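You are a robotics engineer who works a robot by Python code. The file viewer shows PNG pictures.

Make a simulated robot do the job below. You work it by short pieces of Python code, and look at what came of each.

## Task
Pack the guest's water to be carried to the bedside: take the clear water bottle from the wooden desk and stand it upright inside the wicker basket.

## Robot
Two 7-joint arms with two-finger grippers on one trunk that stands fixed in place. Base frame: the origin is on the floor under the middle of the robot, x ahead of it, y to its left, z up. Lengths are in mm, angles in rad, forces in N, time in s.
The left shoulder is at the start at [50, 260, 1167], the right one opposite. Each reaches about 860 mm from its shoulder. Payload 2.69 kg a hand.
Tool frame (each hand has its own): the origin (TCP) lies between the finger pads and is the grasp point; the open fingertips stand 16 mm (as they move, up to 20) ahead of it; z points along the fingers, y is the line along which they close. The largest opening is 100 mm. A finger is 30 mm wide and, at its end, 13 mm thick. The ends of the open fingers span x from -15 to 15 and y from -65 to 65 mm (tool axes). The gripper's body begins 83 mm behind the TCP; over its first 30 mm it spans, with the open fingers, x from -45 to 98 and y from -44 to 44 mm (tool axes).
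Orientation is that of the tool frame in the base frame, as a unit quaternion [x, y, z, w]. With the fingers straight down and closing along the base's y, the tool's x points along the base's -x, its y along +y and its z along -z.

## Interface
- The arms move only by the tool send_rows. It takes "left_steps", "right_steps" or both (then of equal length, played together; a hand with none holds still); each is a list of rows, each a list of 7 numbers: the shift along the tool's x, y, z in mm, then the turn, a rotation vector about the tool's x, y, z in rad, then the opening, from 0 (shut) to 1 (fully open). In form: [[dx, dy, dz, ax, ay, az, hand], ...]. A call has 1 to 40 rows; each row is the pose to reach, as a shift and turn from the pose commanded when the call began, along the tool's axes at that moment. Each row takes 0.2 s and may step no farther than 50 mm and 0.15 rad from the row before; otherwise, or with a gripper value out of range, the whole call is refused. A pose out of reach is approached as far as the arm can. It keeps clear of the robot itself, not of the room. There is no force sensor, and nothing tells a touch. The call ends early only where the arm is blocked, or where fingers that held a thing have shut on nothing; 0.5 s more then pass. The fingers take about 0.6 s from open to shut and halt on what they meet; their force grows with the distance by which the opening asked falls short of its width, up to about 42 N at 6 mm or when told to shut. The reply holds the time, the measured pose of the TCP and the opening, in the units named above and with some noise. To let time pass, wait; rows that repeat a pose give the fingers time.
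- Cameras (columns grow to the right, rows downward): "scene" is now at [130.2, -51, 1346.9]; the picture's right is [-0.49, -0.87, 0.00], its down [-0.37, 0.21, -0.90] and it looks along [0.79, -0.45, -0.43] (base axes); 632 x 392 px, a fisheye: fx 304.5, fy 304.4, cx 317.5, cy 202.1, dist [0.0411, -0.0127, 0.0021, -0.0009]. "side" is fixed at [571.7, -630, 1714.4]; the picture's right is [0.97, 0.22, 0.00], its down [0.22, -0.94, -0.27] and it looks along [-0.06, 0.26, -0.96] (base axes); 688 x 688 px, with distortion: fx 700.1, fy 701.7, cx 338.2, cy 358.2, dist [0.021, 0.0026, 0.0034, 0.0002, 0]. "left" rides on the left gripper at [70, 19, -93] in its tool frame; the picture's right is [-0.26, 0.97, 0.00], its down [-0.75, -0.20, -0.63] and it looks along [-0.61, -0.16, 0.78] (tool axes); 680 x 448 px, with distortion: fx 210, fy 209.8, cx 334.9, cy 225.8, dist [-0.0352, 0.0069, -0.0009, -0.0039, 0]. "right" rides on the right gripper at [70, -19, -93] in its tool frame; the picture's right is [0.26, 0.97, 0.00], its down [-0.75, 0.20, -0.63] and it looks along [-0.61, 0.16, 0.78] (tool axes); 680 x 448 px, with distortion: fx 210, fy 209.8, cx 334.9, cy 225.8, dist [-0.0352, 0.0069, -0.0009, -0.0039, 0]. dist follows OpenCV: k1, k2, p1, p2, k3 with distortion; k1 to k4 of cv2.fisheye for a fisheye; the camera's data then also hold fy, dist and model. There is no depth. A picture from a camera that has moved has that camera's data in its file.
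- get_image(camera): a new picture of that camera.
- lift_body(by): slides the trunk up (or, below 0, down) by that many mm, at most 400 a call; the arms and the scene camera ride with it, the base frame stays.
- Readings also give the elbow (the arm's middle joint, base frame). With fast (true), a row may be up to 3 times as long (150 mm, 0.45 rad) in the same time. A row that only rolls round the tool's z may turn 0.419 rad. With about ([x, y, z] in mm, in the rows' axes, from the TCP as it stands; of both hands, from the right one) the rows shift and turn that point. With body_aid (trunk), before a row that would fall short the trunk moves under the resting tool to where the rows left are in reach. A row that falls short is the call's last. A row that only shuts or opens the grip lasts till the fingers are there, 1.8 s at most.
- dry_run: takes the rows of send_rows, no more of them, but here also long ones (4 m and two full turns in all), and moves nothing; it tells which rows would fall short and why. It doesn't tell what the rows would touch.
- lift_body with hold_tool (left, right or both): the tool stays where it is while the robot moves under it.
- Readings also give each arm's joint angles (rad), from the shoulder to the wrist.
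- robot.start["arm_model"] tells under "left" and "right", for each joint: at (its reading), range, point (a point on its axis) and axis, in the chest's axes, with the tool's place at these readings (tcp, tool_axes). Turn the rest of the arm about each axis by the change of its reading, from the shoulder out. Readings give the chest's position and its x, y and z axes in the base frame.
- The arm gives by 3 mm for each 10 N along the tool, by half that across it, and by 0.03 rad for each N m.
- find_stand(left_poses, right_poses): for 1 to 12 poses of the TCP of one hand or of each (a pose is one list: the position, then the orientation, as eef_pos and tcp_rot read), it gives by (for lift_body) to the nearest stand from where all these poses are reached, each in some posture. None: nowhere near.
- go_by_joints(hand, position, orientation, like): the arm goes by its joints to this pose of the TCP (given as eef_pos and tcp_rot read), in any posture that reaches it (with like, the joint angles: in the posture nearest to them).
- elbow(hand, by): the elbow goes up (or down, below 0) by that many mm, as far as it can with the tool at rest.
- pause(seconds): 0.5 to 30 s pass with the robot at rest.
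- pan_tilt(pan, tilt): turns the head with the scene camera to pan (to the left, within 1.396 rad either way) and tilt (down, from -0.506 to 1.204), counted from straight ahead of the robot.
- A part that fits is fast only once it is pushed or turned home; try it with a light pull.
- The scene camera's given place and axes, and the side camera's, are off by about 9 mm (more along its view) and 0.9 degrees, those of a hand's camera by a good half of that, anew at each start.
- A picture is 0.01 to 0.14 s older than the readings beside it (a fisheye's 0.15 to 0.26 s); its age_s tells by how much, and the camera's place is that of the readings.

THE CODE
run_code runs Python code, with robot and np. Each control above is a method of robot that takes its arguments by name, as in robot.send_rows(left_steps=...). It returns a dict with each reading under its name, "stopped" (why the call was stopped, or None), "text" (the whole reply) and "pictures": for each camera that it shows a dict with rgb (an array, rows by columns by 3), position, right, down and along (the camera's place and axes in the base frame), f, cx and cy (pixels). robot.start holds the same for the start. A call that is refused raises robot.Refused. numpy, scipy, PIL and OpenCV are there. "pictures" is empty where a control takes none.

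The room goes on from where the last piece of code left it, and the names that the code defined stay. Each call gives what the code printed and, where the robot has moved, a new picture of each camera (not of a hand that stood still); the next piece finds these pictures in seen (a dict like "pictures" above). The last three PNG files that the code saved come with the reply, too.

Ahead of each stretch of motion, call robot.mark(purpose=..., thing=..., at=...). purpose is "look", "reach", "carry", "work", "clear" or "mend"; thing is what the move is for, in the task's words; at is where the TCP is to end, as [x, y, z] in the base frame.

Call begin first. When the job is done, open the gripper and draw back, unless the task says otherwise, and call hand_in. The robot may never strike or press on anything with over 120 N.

Request:
begin()

```text
The code runs in /workdir/runs/start0.
clock: 0.0
left_eef_pos: [439.9, -63.3, 1090.1]
left_tcp_rot: [-0.001, 1.0, -0.001, 0.001]
left_width: 100.2
left_joint angles: [2.119, -0.012, -1.855, 1.398, -0.974, 1.417, -1.859]
left_elbow: [332.8, 239.6, 1336.0]
right_eef_pos: [314.6, -398.7, 1090.4]
right_tcp_rot: [-0.001, 1.0, 0.0, 0.0]
right_width: 100.1
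right_joint angles: [0.918, 1.461, -0.415, 2.222, -1.302, 2.011, -2.361]
right_elbow: [98.3, -587.8, 1156.6]
trunk travel left (down, up): [-225.0, 98.0]
chest position: [-0.2, -0.3, 1165.5]
chest axes: [[1.0, 0.0004, 0.0], [-0.0004, 1.0, 0.0], [0.0, 0.0, 1.0]]
head pan, tilt: [-0.515, 0.44]
at 0 s; pictures: scene, right, left, side
```

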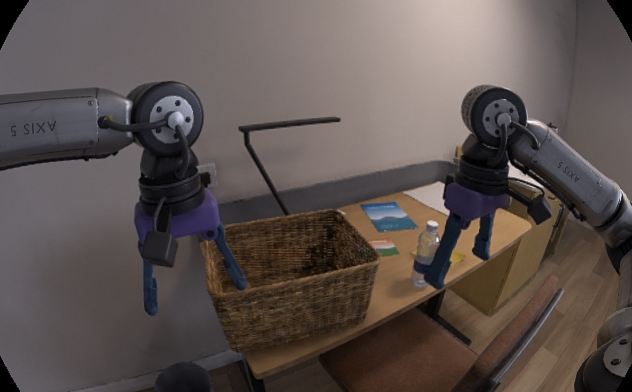

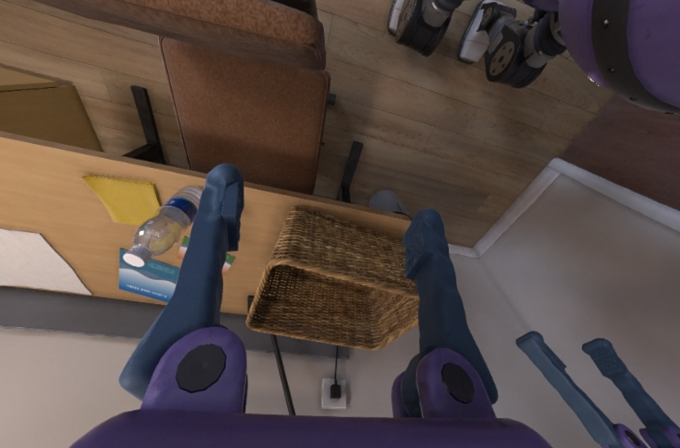

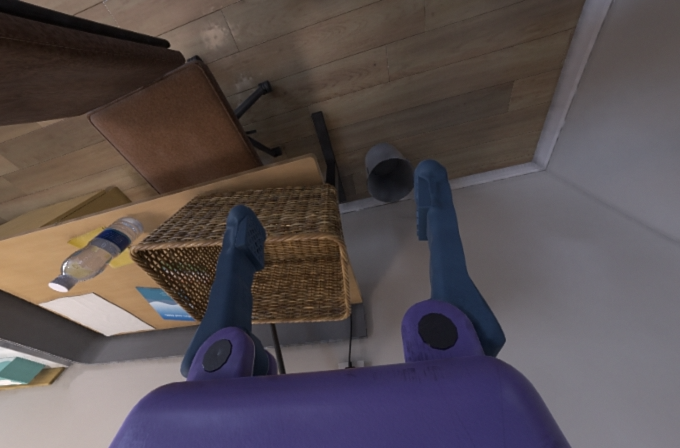

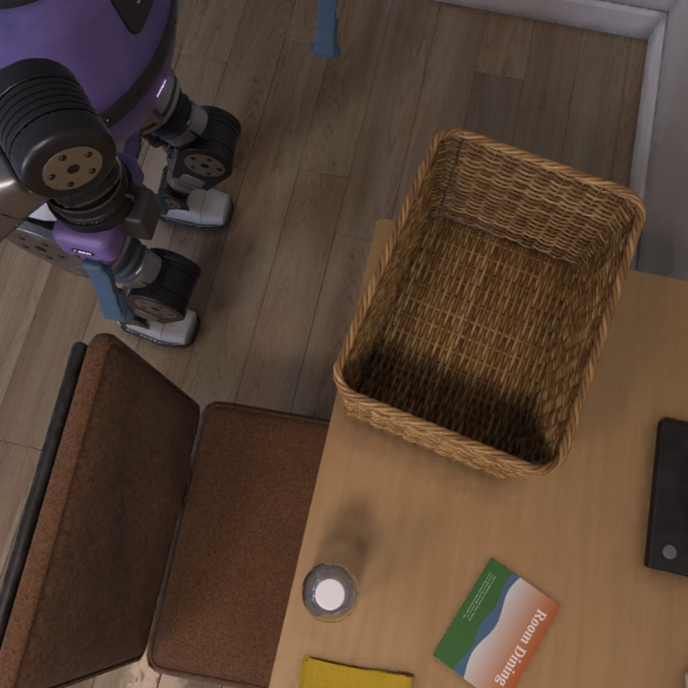

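```python
import cv2
from PIL import Image
S=robot.start
print(S.keys())
P=S['pictures']
for k,v in P.items():
    print(k,{a:(b if a!='rgb' else b.shape) for a,b in v.items()})
print(S['arm_model'])
def crop(p,box,s,name):
    im=Image.fromarray(p['rgb']).crop(box); im=im.resize((im.width*s,im.height*s),Image.BICUBIC); im.save(name)
crop(P['scene'],(380,200,480,310),8,'a.png')
crop(P['side'],(280,540,380,640),8,'b.png')
crop(P['right'],(100,170,240,290),7,'c.png')
```

```text
dict_keys(['stopped', 'text', 'clock', 'left_eef_pos', 'left_tcp_rot', 'left_width', 'left_joint angles', 'left_elbow', 'right_eef_pos', 'right_tcp_rot', 'right_width', 'right_joint angles', 'right_elbow', 'trunk travel left (down, up)', 'chest position', 'chest axes', 'head pan, tilt', 'pictures', 'arm_model'])
scene {'position': array([ 130.2,  -51. , 1346.9]), 'right': array([-0.4927, -0.8702,  0.    ]), 'down': array([-0.3706,  0.2098, -0.9048]), 'along': array([ 0.7873, -0.4458, -0.4259]), 'f': 304.5, 'cx': 317.5, 'cy': 202.1, 'fy': 304.4, 'dist': array([ 0.0411, -0.0127,  0.0021, -0.0009]), 'model': 'fisheye', 'age_s': 0.243, 'rgb': (392, 632, 3)}
right {'position': array([ 243.5, -417.7, 1184.8]), 'right': array([-0.2599,  0.9656,  0.    ]), 'down': array([0.751 , 0.2021, 0.6287]), 'along': array([ 0.6071,  0.1634, -0.7776]), 'f': 210.0, 'cx': 334.9, 'cy': 225.8, 'fy': 209.8, 'dist': array([-0.0352,  0.0069, -0.0009, -0.0039,  0.    ]), 'model': 'radial', 'age_s': 0.043, 'rgb': (448, 680, 3)}
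left {'position': array([ 368.7,  -45.1, 1183.8]), 'right': array([2.567e-01, 9.665e-01, 4.000e-04]), 'down': array([ 0.7501, -0.1994,  0.6306]), 'along': array([ 0.6095, -0.1615, -0.7761]), 'f': 210.0, 'cx': 334.9, 'cy': 225.8, 'fy': 209.8, 'dist': array([-0.0352,  0.0069, -0.0009, -0.0039,  0.    ]), 'model': 'radial', 'age_s': 0.017, 'rgb': (448, 680, 3)}
side {'position': array([ 571.7, -630. , 1714.4]), 'right': array([0.9746, 0.2239, 0.    ]), 'down': array([ 0.2159, -0.9396, -0.2655]), 'along': array([-0.0595,  0.2588, -0.9641]), 'f': 700.1, 'cx': 338.2, 'cy': 358.2, 'fy': 701.7, 'dist': array([0.021 , 0.0026, 0.0034, 0.0002, 0.    ]), 'model': 'radial', 'age_s': 0.042, 'rgb': (688, 688, 3)}
{'left': {'at': [2.11883, -0.01239, -1.85616, 1.39853, -0.97407, 1.41651, -1.85825], 'range': [[-1.15192, 2.96706], [-0.40143, 2.56563], [-2.56563, 2.56563], [0.03491, 2.51327], [-2.86234, 2.86234], [-2.00713, 2.00713], [-3.00197, 3.00197]], 'point': [[50.0, 191.4, 0.0], [50.0, 260.0, 0.0], [134.5, 258.8, 51.6], [334.4, 236.7, 167.0], [379.5, 142.8, 162.4], [440.6, -63.4, 129.0], [440.6, -63.4, 74.0]], 'axis': [[0.0, -1.0, 0.0], [-0.521, 0.0, 0.8536], [-0.8535, 0.0124, -0.5209], [0.5029, 0.2814, -0.8173], [-0.2807, 0.9474, 0.1535], [0.9588, 0.2841, 0.0003], [-0.0003, 0.0001, 1.0]], 'slides': [False, False, False, False, False, False, False], 'tcp': [440.6, -63.4, -76.0], 'tool_axes': [[-1.0, -0.0006, -0.0003], [-0.0006, 1.0, -0.0001], [0.0003, -0.0001, -1.0]]}, 'right': {'at': [0.91804, 1.46067, -0.41486, 2.22163, -1.30254, 2.00992, -2.36091], 'range': [[-1.15192, 2.96706], [-0.40143, 2.56563], [-2.56563, 2.56563], [0.03491, 2.51327], [-2.86234, 2.86234], [-2.00713, 2.00713], [-3.00197, 3.00197]], 'point': [[50.0, -191.4, 0.0], [50.0, -260.0, 0.0], [58.6, -358.4, -6.6], [96.3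, -587.1, -12.4], [174.1, -537.1, 36.0], [313.9, -398.4, 128.5], [313.9, -398.4, 73.5]], 'axis': [[0.0, -1.0, 0.0], [-0.6074, 0.0, -0.7944], [0.0873, -0.9939, -0.0668], [-0.4779, -0.1006, 0.8727], [0.6425, 0.6374, 0.4253], [-0.7042, 0.71, -0.0001], [0.0002, 0.0001, -1.0]], 'slides': [False, False, False, False, False, False, False], 'tcp': [313.9, -398.4, -76.5], 'tool_axes': [[-1.0, -0.0006, -0.0002], [-0.0006, 1.0, 0.0001], [0.0002, 0.0001, -1.0]]}}
at 0 s; pictures: a.png, b.png, c.png
```

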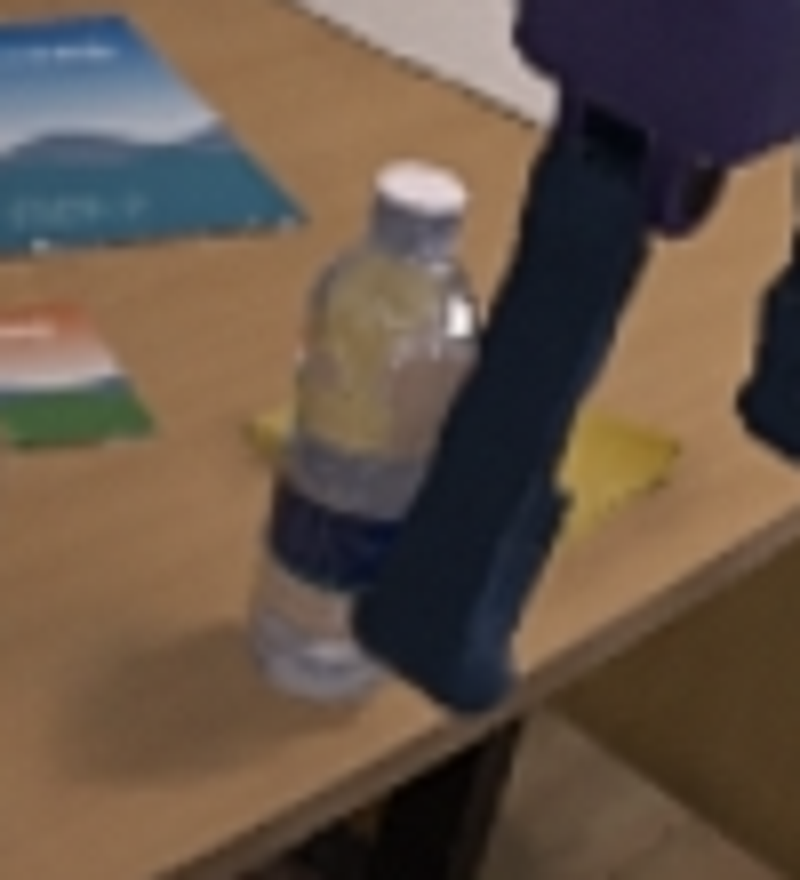

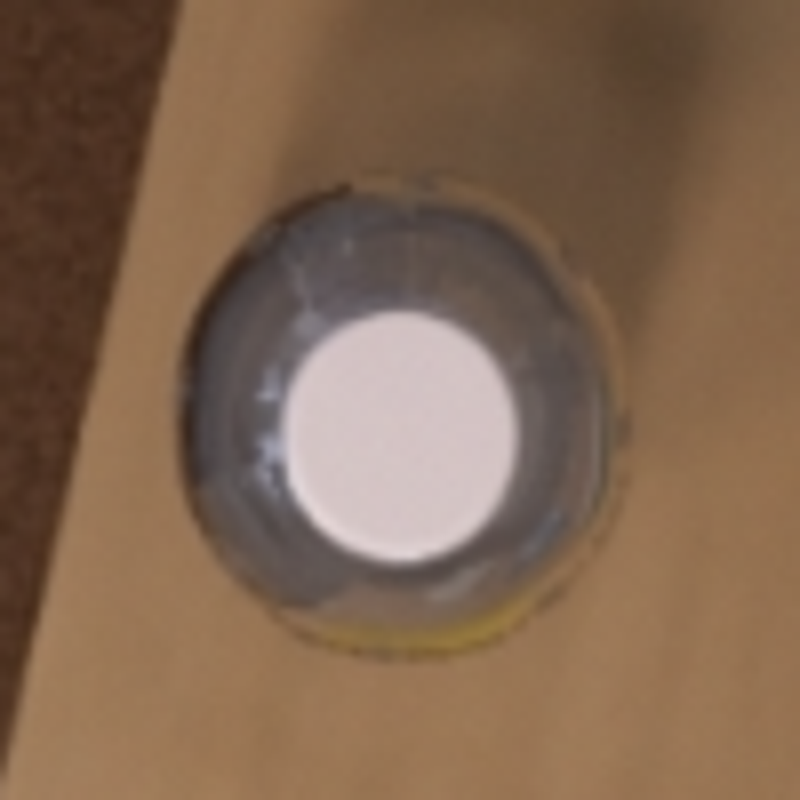

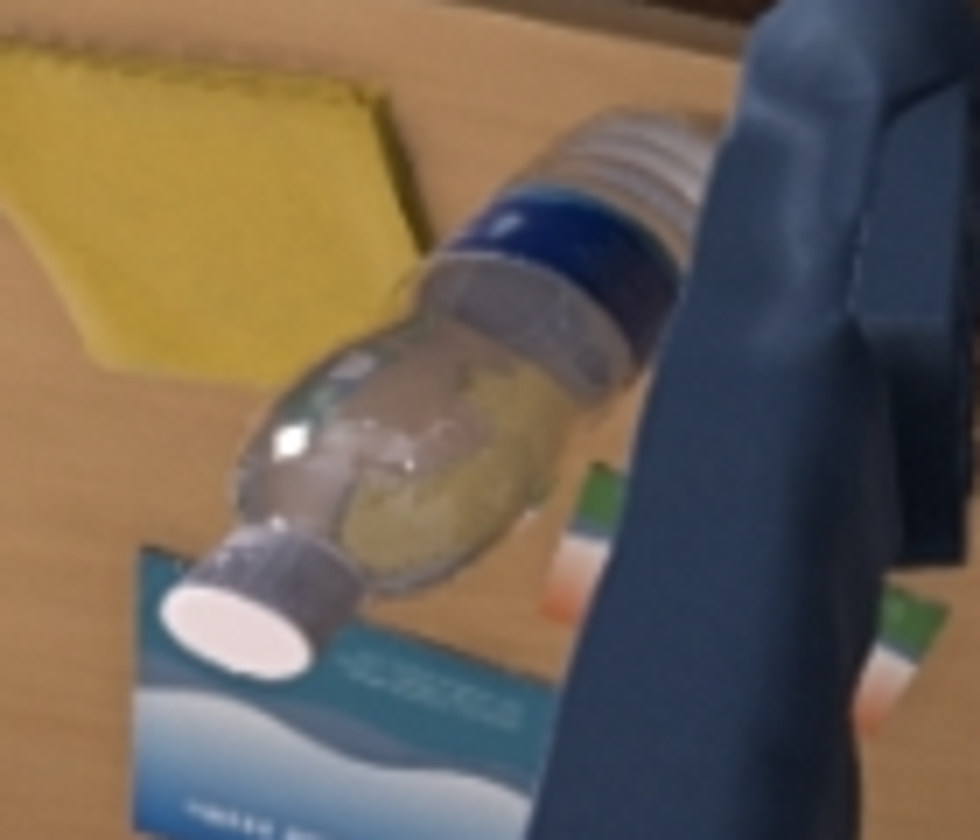

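```python
def KD(p): return np.array([[p['f'],0,p['cx']],[0,p['fy'],p['cy']],[0,0,1.]]), np.array(p['dist'],float)
def Rm(p): return np.stack([p['right'],p['down'],p['along']],1)
def ray(p,uv):
    K,D=KD(p); pt=np.array([[uv]],float)
    if p['model']=='fisheye': n=cv2.fisheye.undistortPoints(pt,K,D)[0,0]
    else: n=cv2.undistortPointsIter(pt,K,D,None,None,(3,100,1e-9))[0,0]
    d=Rm(p)@np.array([n[0],n[1],1]); return np.array(p['position'],float),d/np.linalg.norm(d)
def proj(p,X):
    K,D=KD(p); X=np.atleast_2d(np.array(X,float)); c=(X-p['position'])@Rm(p)
    if p['model']=='fisheye': return cv2.fisheye.projectPoints(c[None],np.zeros(3),np.zeros(3),K,D)[0][0]
    return cv2.projectPoints(c,np.zeros(3),np.zeros(3),K,D)[0][:,0]
def tri(obs):
    A=np.zeros((3,3));b=np.zeros(3);rs=[ray(p,uv) for p,uv in obs]
    for o,d in rs:
        M=np.eye(3)-np.outer(d,d);A+=M;b+=M@o
    X=np.linalg.solve(A,b)
    return X.round(1),[round(float(np.linalg.norm(np.cross(X-o,d))),1) for o,d in rs]
def onz(p,uv,z):
    o,d=ray(p,uv);return (o+d*(z-o[2])/d[2]).round(1)
crop(P['left'],(30,200,160,310),8,'a.png')
crop(P['scene'],(190,190,410,390),5,'b.png')
crop(P['right'],(230,180,440,370),5,'c.png')
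cap=[(P['scene'],(380+422/8-.5,200+187/8-.5)),(P['side'],(280+401/8-.5,540+437/8-.5)),(P['right'],(100+236/7-.5,170+632/7-.5)),(P['left'],(58,286.5))]
print(tri(cap))
```

```text
(array([ 574.3, -669.2,  953. ]), [8.2, 3.5, 5.0, 10.9])
at 0 s; pictures: a.png, b.png, c.png
```

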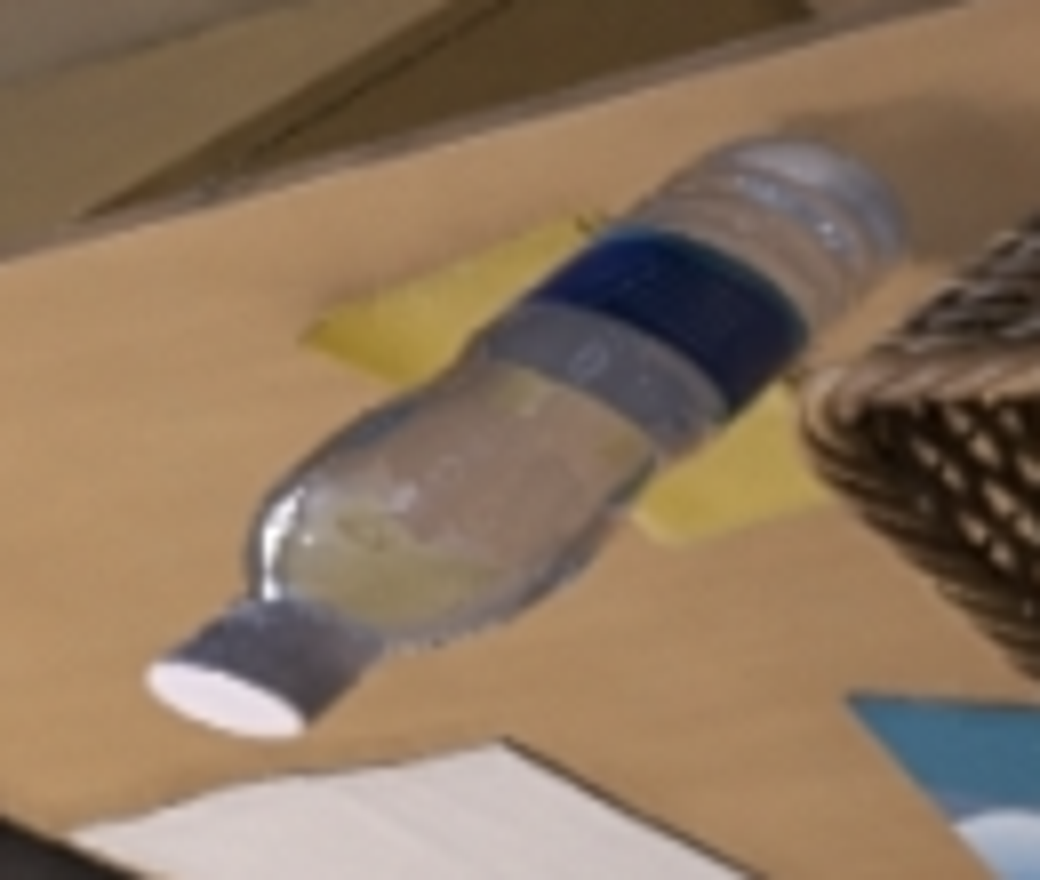

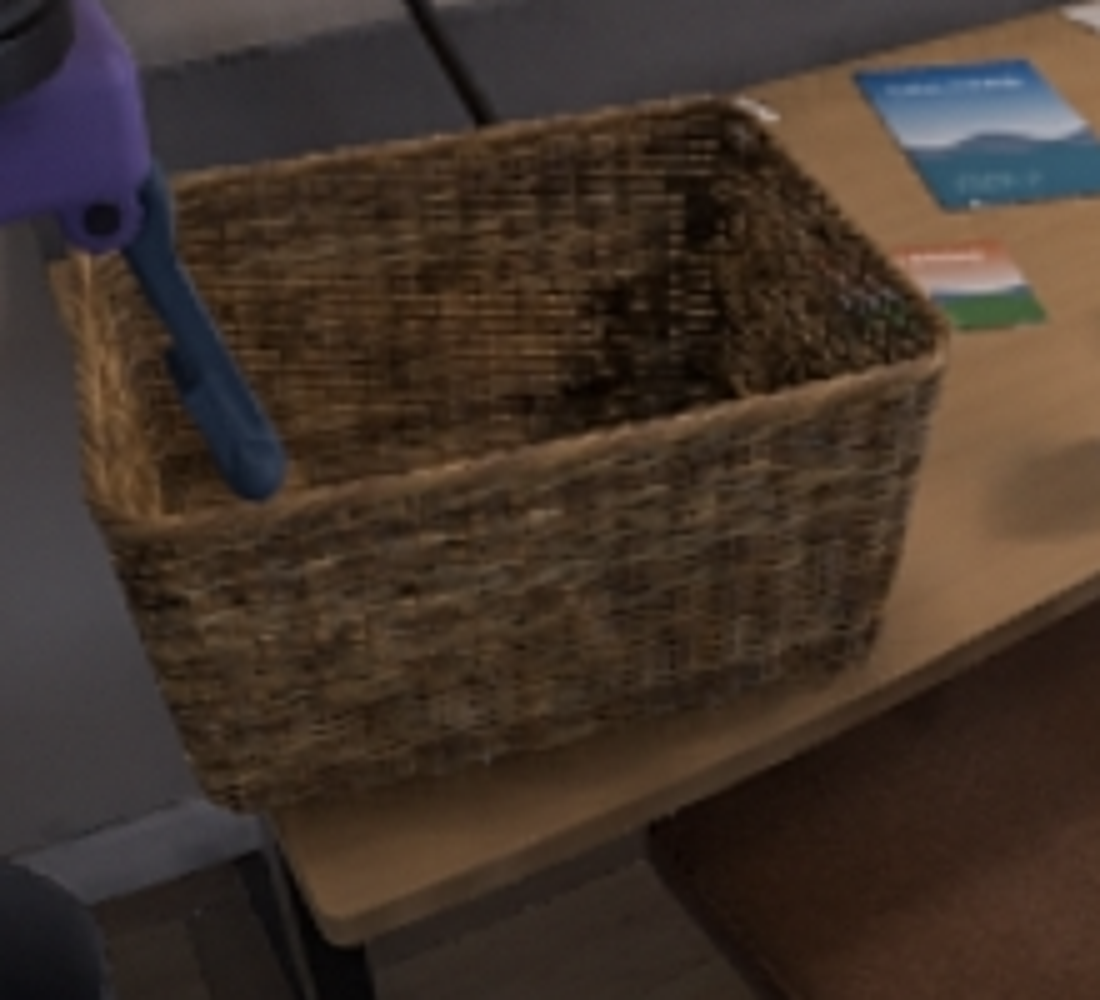

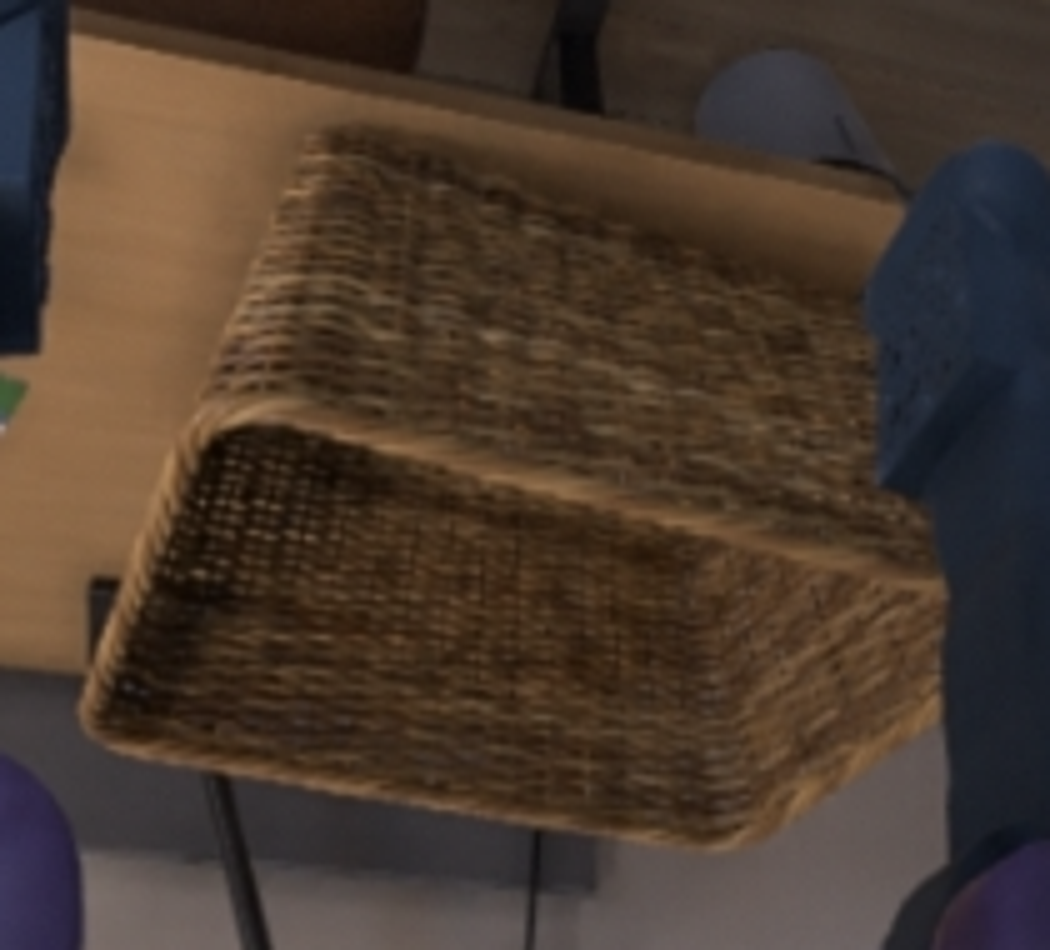

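```python
sc,sd,rt,lf=P['scene'],P['side'],P['right'],P['left']
def c(x0,y0,s,u,v): return (x0+u/s-.5,y0+v/s-.5)
pts={
'cap':dict(scene=c(380,200,8,422,187),side=c(280,540,8,401,437),right=c(100,170,7,236,632),left=c(30,200,8,226,700)),
'rimNR':dict(scene=c(190,190,5,938,345),side=(339,377),right=c(230,180,5,225,412),left=c(30,200,8,815,395)),
'rimFR':dict(scene=c(190,190,5,722,100),side=(552,467),right=c(230,180,5,92,728)),
'rimFL':dict(side=(640,202),right=c(230,180,5,735,843),left=(348,317)),
'rimNL':dict(scene=c(190,190,5,125,528),side=(445,134),left=(339,238)),
'deskNL':dict(scene=c(190,190,5,330,922),side=(377,220),left=(315,155)),
'cardG':dict(side=(493,558),right=c(100,170,7,948,603)),
'cardG2':dict(side=(434,654),right=c(100,170,7,592,463),scene=c(380,200,8,157,432)),
'blueNR':dict(scene=c(380,200,8,308,222),right=c(100,170,7,140,546),left=c(30,200,8,848,695)),
'yel':dict(scene=c(380,200,8,682,446),left=c(30,200,8,303,338),right=(83,177)),
'yel2':dict(side=(304,658),right=c(100,170,7,378,92)),
}
for k,v in pts.items(): print(k,tri([(P[a],b) for a,b in v.items()]))
crop(P['left'],(120,140,380,380),4,'a.png')
crop(P['side'],(320,110,688,490),3,'b.png')
crop(P['scene'],(200,90,420,250),5,'c.png')
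```

```text
cap (array([ 574.4, -669.1,  953.3]), [8.0, 3.5, 4.7, 10.3])
rimNR (array([ 531.9, -442.4,  944.3]), [12.4, 2.9, 4.3, 11.3])
rimFR (array([ 784.2, -486.6,  948.2]), [10.9, 7.4, 3.9])
rimFL (array([ 838.3, -138.3,  939.2]), [7.4, 7.1, 1.5])
rimNL (array([593.3, -95.3, 937.9]), [13.7, 9.6, 4.6])
deskNL (array([ 524.7, -129.2,  734.6]), [14.2, 10.4, 5.2])
cardG (array([ 772.9, -589.2,  749.9]), [1.8, 1.8])
cardG2 (array([ 722.9, -719. ,  752.8]), [6.4, 2.3, 7.9])
blueNR (array([ 808.4, -900.1,  757.6]), [7.8, 8.9, 12.9])
yel (array([ 570.5, -887.5,  767.9]), [3.6, 10.6, 8.6])
yel2 (array([ 560.3, -760.9,  757.7]), [3.4, 3.4])
at 0 s; pictures: a.png, b.png, c.png
```

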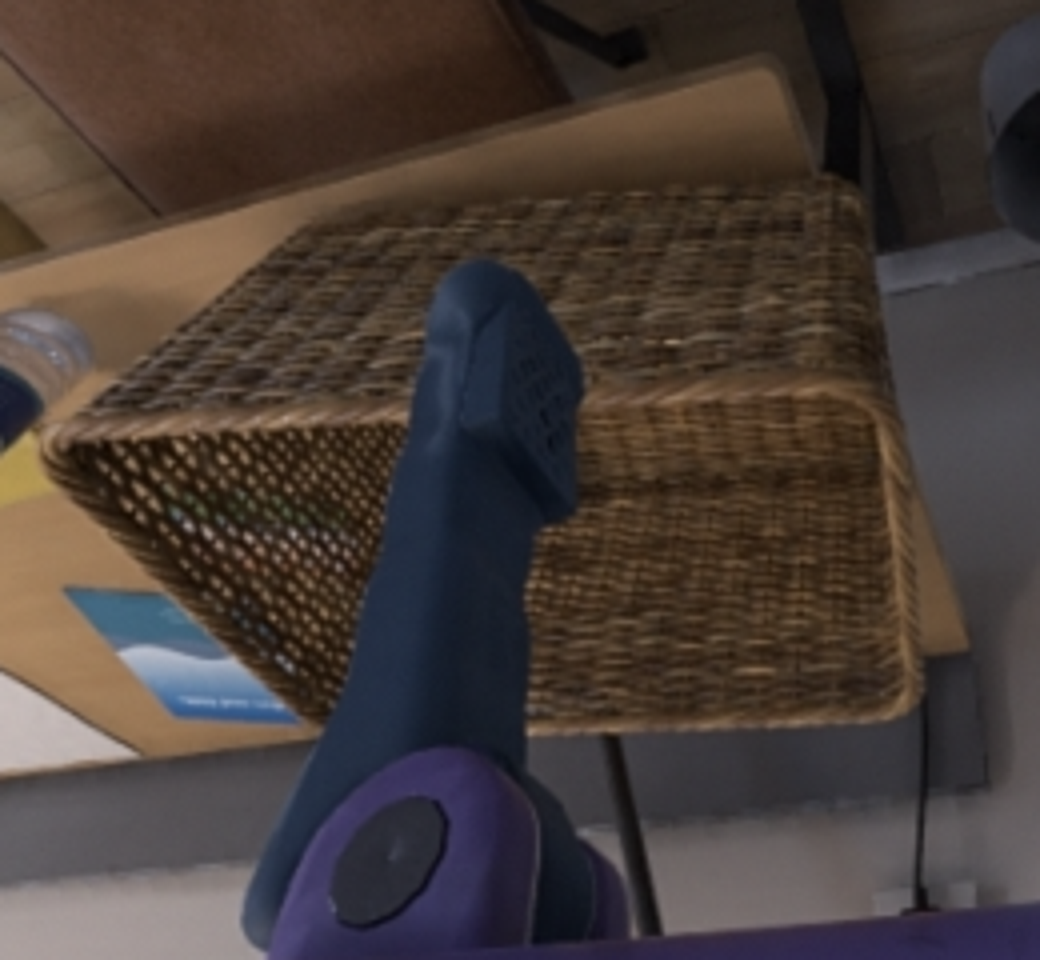

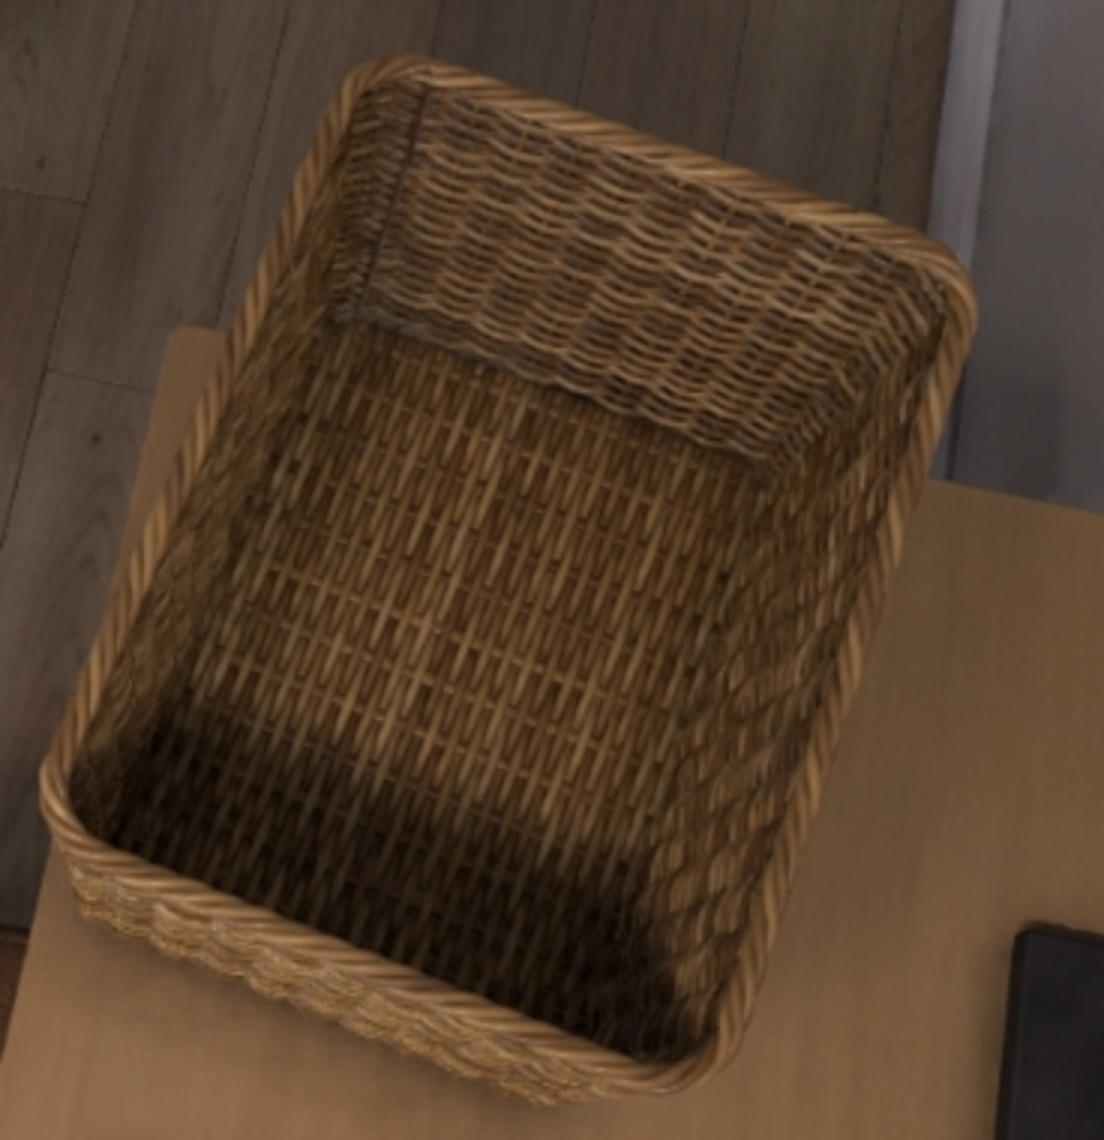

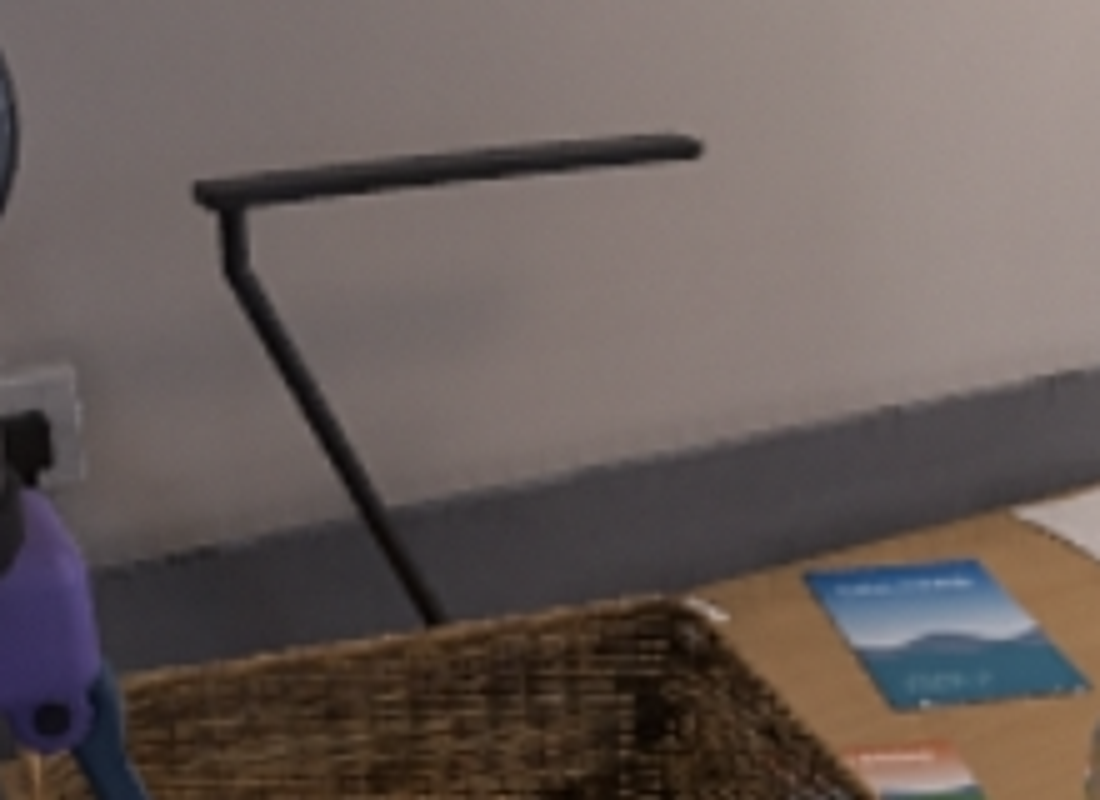

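```python
from scipy.spatial.transform import Rotation as Ro, Slerp
from scipy.optimize import least_squares
pts['rimFL']['left']=c(120,140,4,910,705); pts['rimNL']['left']=c(120,140,4,872,395); pts['deskNL']['left']=c(120,140,4,772,64)
pts['rimFL']['side']=c(320,110,3,953,278); pts['rimNL']['side']=c(320,110,3,378,72); pts['rimNR']['side']=c(320,110,3,56,815); pts['rimFR']['side']=c(320,110,3,702,1070); pts['deskNL']['side']=c(320,110,3,176,330)
def adj(p,x):
    q=dict(p); R=Ro.from_rotvec(x[3:]).as_matrix()
    q['position']=p['position']+x[:3]
    for k in('right','down','along'): q[k]=R@p[k]
    return q
cams=['scene','side','right','left']; names=list(pts)
X0=np.array([tri([(P[a],b) for a,b in pts[k].items()])[0] for k in names])
sig={'scene':(6,.009),'side':(6,.009),'right':(3,.005),'left':(3,.005)}
def res(x):
    r=[];Q={}
    for i,k in enumerate(cams):
        v=x[6*i:6*i+6];Q[k]=adj(P[k],v);r+=list(v[:3]/sig[k][0])+list(v[3:]/sig[k][1])
    X=x[25:].reshape(-1,3)
    for n,Xn in zip(names,X):
        s=2 if n.startswith(('rim','desk')) else .7
        for a,b in pts[n].items(): r+=list((proj(Q[a],Xn)[0]-b)/s)
        if n in('deskNL','cardG','cardG2','blueNR'): r.append((Xn[2]-x[24])/1.5)
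    return np.array(r)
o=least_squares(res,np.r_[np.zeros(24),750,X0.ravel()],x_scale='jac')
np.set_printoptions(suppress=True,precision=3)
print(o.cost,o.x[24]);print(o.x[:24].reshape(4,6))
for n,X in zip(names,o.x[25:].reshape(-1,3)):print(n,X.round(1))
Q={k:adj(P[k],o.x[6*i:6*i+6]) for i,k in enumerate(cams)}; ba0=o.x.copy()
print('chair top',tri([(Q['side'],(100,337)),(Q['right'],(320,22))]))
R0=Ro.from_quat([0,1,0,0])
def ori(yaw,tilt): return Ro.from_euler('z',yaw,degrees=True)*Ro.from_euler('y',-tilt,degrees=True)*R0
print(ori(-35,20).as_matrix())
def rel(p0,r0,p,r,h): return list(r0.inv().apply(np.array(p,float)-p0))+list((r0.inv()*r).as_rotvec())+[h]
p0=np.array(S['right_eef_pos']);r0=Ro.from_quat(S['right_tcp_rot'])
for t in (15,20,25):
    a=ori(-35,t);b=ori(-15,t);g=np.array([574,-669,943.])
    W=[(g-a.apply([0,0,90]),a),(g,a),(g+[0,0,100],a),([590,-600,1180],a),([650,-420,1190],b),([680,-315,1150],b),([680,-315,950],b)]
    print(t,robot.dry_run(right_steps=[rel(p0,r0,p,r,1) for p,r in W])['text'])
```

```text
14.320147437373878 745.0894512706319
[[-0.222 -8.603 -8.656 -0.004  0.006  0.001]
 [ 0.977 -1.447  3.496  0.007 -0.     0.001]
 [-2.215  2.001 -1.662  0.005  0.004 -0.004]
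 [ 2.026  0.511  2.952 -0.004 -0.003  0.005]]
cap [ 573.6 -668.7  951.8]
rimNR [ 530.7 -444.   942.4]
rimFR [ 782.7 -485.   943. ]
rimFL [ 837.8 -138.1  939.6]
rimNL [591.  -97.7 940.3]
deskNL [ 521.8 -133.3  744.8]
cardG [ 775.  -585.5  744.2]
cardG2 [ 720.4 -718.8  745.8]
blueNR [ 818.8 -916.5  745.5]
yel [ 573.6 -896.9  761.1]
yel2 [ 559.7 -760.   747.4]
chair top (array([ 212.5, -436.6,  855.5]), [2.2, 2.2])
[[-0.77   0.574  0.28 ]
 [ 0.539  0.819 -0.196]
 [-0.342  0.    -0.94 ]]
15 every row is in reach
20 every row is in reach
25 every row is in reach
at 0 s; pictures: scene, side
```

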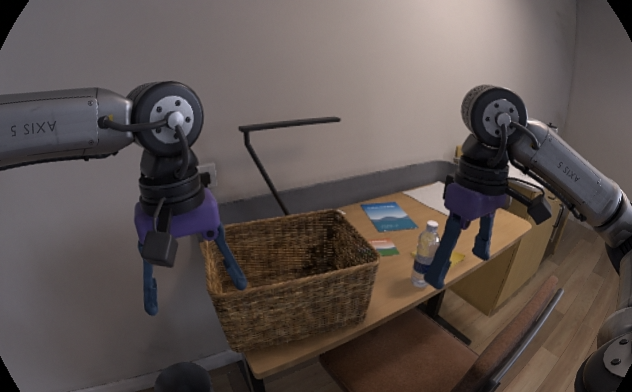

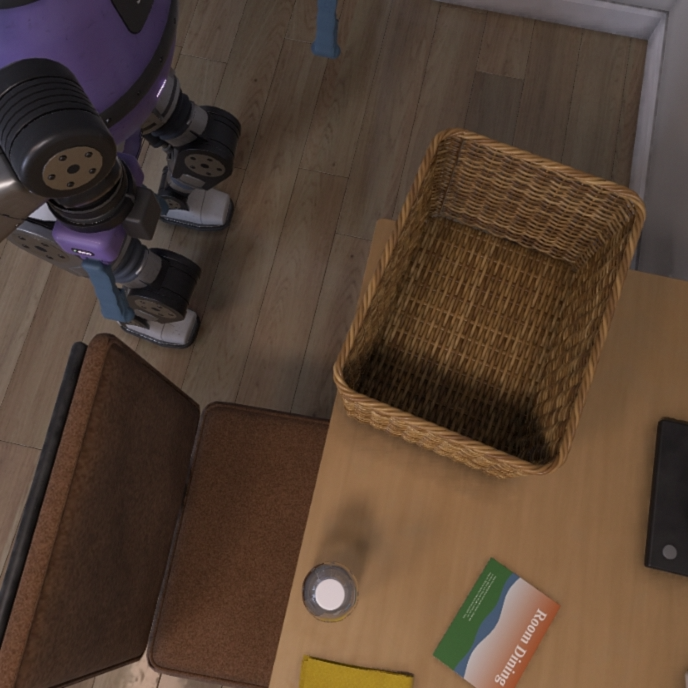

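```python
from math import comb
cmd={'p':p0.copy(),'r':r0,'h':1.0}
def bez(C,u):
    n=len(C)-1; return sum(comb(n,i)*np.outer((1-u)**(n-i)*u**i,C[i]) for i in range(n+1))
def plan(ctrl,r1,h1,n,rspan=(0,1)):
    C=np.array([cmd['p']]+list(ctrl),float); u=np.linspace(0,1,600); B=bez(C,u)
    L=np.r_[0,np.cumsum(np.linalg.norm(np.diff(B,axis=0),axis=1))]
    t=np.arange(1,n+1)/n; s=(1-np.cos(np.pi*t))/2
    Pp=np.stack([np.interp(s*L[-1],L,B[:,k]) for k in range(3)],1)
    sr=np.clip((s-rspan[0])/(rspan[1]-rspan[0]),0,1)
    Rs=Slerp([0,1],Ro.concatenate([cmd['r'],r1]))(sr)
    return [(Pp[i],Rs[i],float(cmd['h']+(h1-cmd['h'])*s[i])) for i in range(n)]
def rows(W): return [[float(v) for v in rel(cmd['p'],cmd['r'],p,r,h)] for p,r,h in W]
def run(W):
    o=robot.send_rows(right_steps=rows(W)); print(o['text'])
    cmd.update(p=np.array(W[-1][0],float),r=W[-1][1],h=W[-1][2]); return o
A=ori(-30,20); g=np.array([573.6,-668.7,943.]); az=A.apply([0,0,1])
pre=g-65*az
W=plan([pre-90*az,pre],A,0.7,14,(0,.95))
print(robot.dry_run(right_steps=rows(W))['text'])
robot.mark(purpose='reach',thing='clear water bottle',at=g.tolist())
o1=run(W)
```

```text
every row is in reach
clock: 3.4
left_eef_pos: [439.9, -63.2, 1090.1]
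left_tcp_rot: [-0.001, 1.0, -0.001, 0.001]
left_width: 100.2
left_joint angles: [2.119, -0.012, -1.855, 1.4, -0.974, 1.417, -1.857]
left_elbow: [332.8, 239.6, 1336.0]
right_eef_pos: [554.2, -657.3, 1004.7]
right_tcp_rot: [0.257, 0.951, -0.047, 0.167]
right_width: 70.3
right_joint angles: [1.045, 1.1, -0.583, 1.114, -2.145, 1.576, -2.815]
right_elbow: [195.9, -549.3, 1100.4]
right joints allow a turn about the tool's z of: [6.109, -0.175]
trunk travel left (down, up): [-225.0, 98.0]
chest position: [-0.2, -0.3, 1165.5]
chest axes: [[1.0, 0.0, 0.0], [0.0, 1.0, 0.0], [0.0, 0.0, 1.0]]
head pan, tilt: [-0.515, 0.44]
at 3 s; pictures: scene, right, side
```

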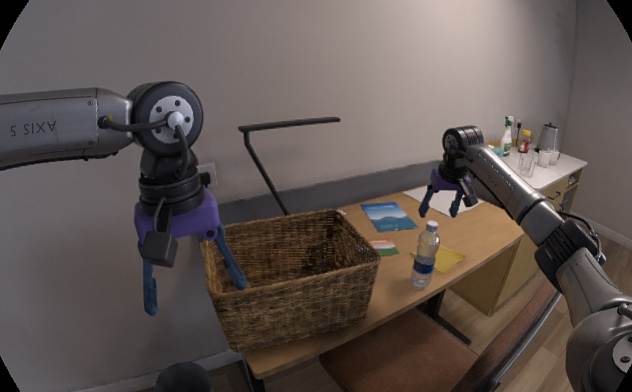

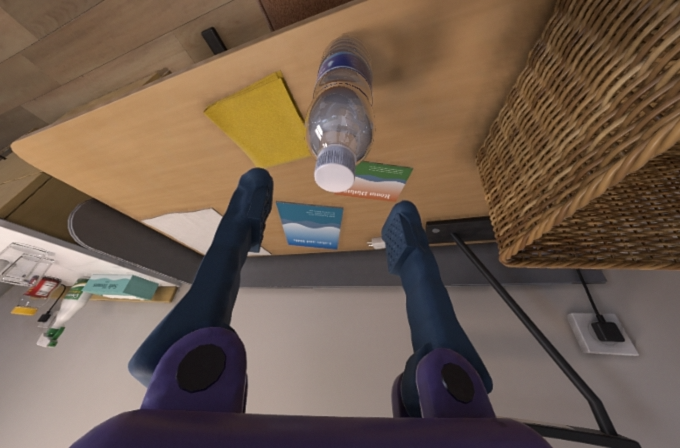

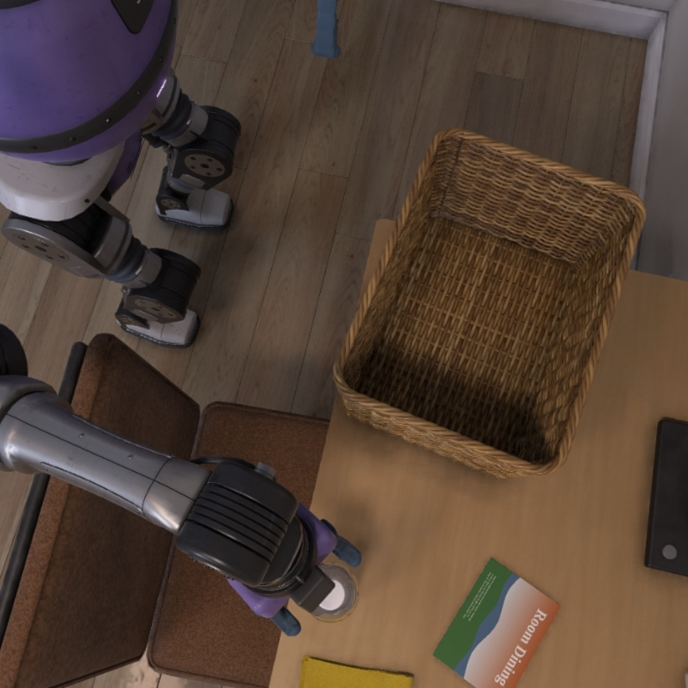

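```python
P1=dict(seen)
crop(P1['right'],(280,25,400,205),6,'a.png')
crop(P1['scene'],(395,175,475,295),8,'b.png')
crop(P1['side'],(260,520,380,650),7,'c.png')
print(proj(P1['right'],[[573.6,-668.7,951.8],[573.6,-668.7,745]]))
print(tri([(P1['right'],(333.7,177)),(Q['right'],pts['cap']['right']),(Q['side'],pts['cap']['side']),(Q['scene'],pts['cap']['scene'])]))
for k in('side','scene','right'):
    q=Q[k] if k!='right' else P1[k]
    print(k,proj(q,[cmd['p']+A.apply([0,s*42,18]) for s in(-1,1)]))
```

```text
[[335.537 178.727]
 [349.243  65.617]]
(array([ 573.3, -669.1,  951.9]), [1.6, 0.5, 0.6, 0.7])
side [[287.898 617.671]
 [346.291 551.788]]
scene [[450.933 214.302]
 [421.435 214.274]]
right [[269.547 186.944]
 [396.978 215.935]]
at 3 s; pictures: a.png, b.png, c.png
```

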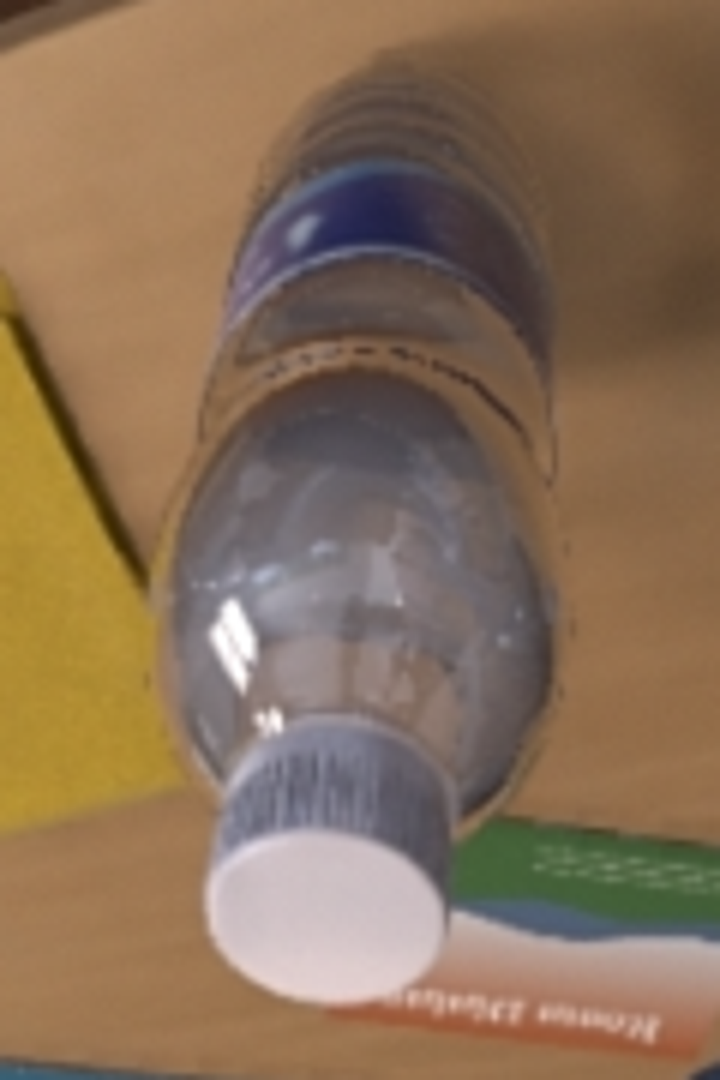

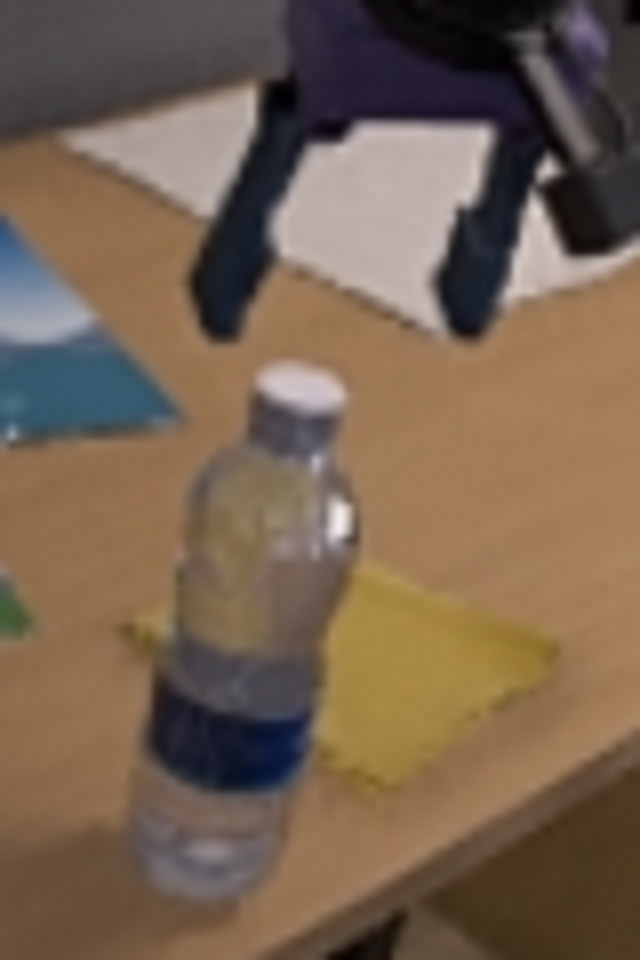

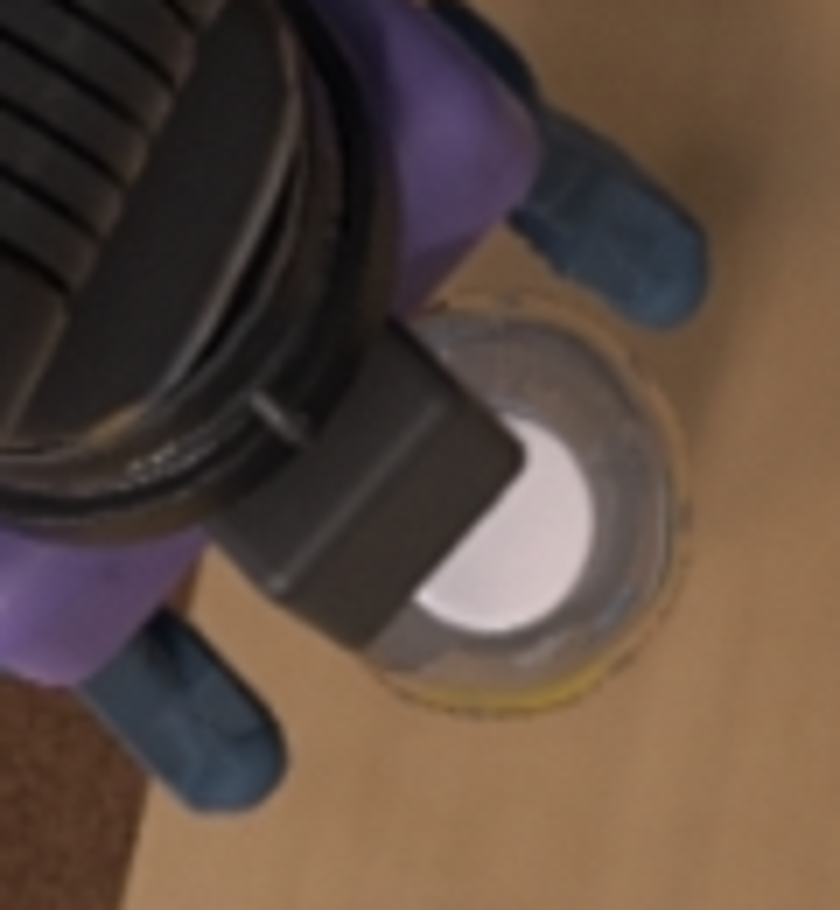

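```python
ax=np.array([573.3,-669.2])
def sil(p,uv):
    o,d=ray(p,uv); t=((ax-o[:2])@d[:2])/(d[:2]@d[:2]); X=o+t*d
    return round(float(np.linalg.norm(X[:2]-ax)),1),round(float(X[2]),1)
for uv in [(147,675),(305,725),(235,600),(385,650),(247,585),(248,550),(265,505),(310,455),(380,408),(420,648),(470,635),(540,600),(600,545),(680,170),(905,250)]:
    print(uv,sil(Q['left'],c(30,200,8,*uv)))
def cyl(p,uv,r):
    o,d=ray(p,uv); t=((ax-o[:2])@d[:2])/(d[:2]@d[:2]); m=np.linalg.norm((o+t*d)[:2]-ax); t-=np.sqrt(max(r*r-m*m,0))/np.linalg.norm(d[:2]); return (o+t*d).round(1)
print(cyl(P1['right'],c(280,25,6,335,830),15),cyl(P1['right'],c(280,25,6,345,716),15),cyl(P1['right'],c(280,25,6,410,50),27))
```

```text
(147, 675) (14.0, 952.5)
(305, 725) (15.5, 950.0)
(235, 600) (15.0, 930.5)
(385, 650) (14.7, 927.4)
(247, 585) (15.9, 926.4)
(248, 550) (21.7, 919.2)
(265, 505) (27.3, 908.2)
(310, 455) (30.1, 893.0)
(380, 408) (29.0, 874.6)
(420, 648) (19.7, 923.8)
(470, 635) (25.2, 916.2)
(540, 600) (30.4, 901.1)
(600, 545) (30.6, 881.1)
(680, 170) (30.9, 769.6)
(905, 250) (28.4, 750.8)
[ 559.  -664.8  950.7] [ 558.8 -665.4  928.9] [ 546.5 -665.6  718.4]
at 3 s; pictures: none, as the robot has not moved
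```

```python
g=np.array([573.3,-669.2,941])-4.5*az
W=plan([g],A,0.48,6)
W+=[(g,A,0.0)]
robot.mark(purpose='reach',thing='clear water bottle',at=g.tolist())
o2=run(W)
```

```text
clock: 5.5
left_eef_pos: [439.6, -63.1, 1090.3]
left_tcp_rot: [-0.001, 1.0, -0.001, 0.001]
left_width: 100.2
left_joint angles: [2.119, -0.012, -1.855, 1.4, -0.974, 1.415, -1.857]
left_elbow: [332.8, 239.6, 1336.0]
right_eef_pos: [570.3, -668.2, 947.2]
right_tcp_rot: [0.257, 0.951, -0.043, 0.166]
right_width: 25.8
right_joint angles: [1.005, 1.038, -0.614, 0.97, -2.154, 1.435, -2.869]
right_elbow: [212.2, -537.5, 1084.8]
right joints allow a turn about the tool's z of: [6.109, -0.175]
trunk travel left (down, up): [-225.0, 98.0]
chest position: [-0.5, -0.1, 1165.5]
chest axes: [[1.0, 0.0, 0.0004], [0.0, 1.0, -0.0003], [-0.0004, 0.0003, 1.0]]
head pan, tilt: [-0.515, 0.44]
at 5 s; pictures: scene, right, side
```

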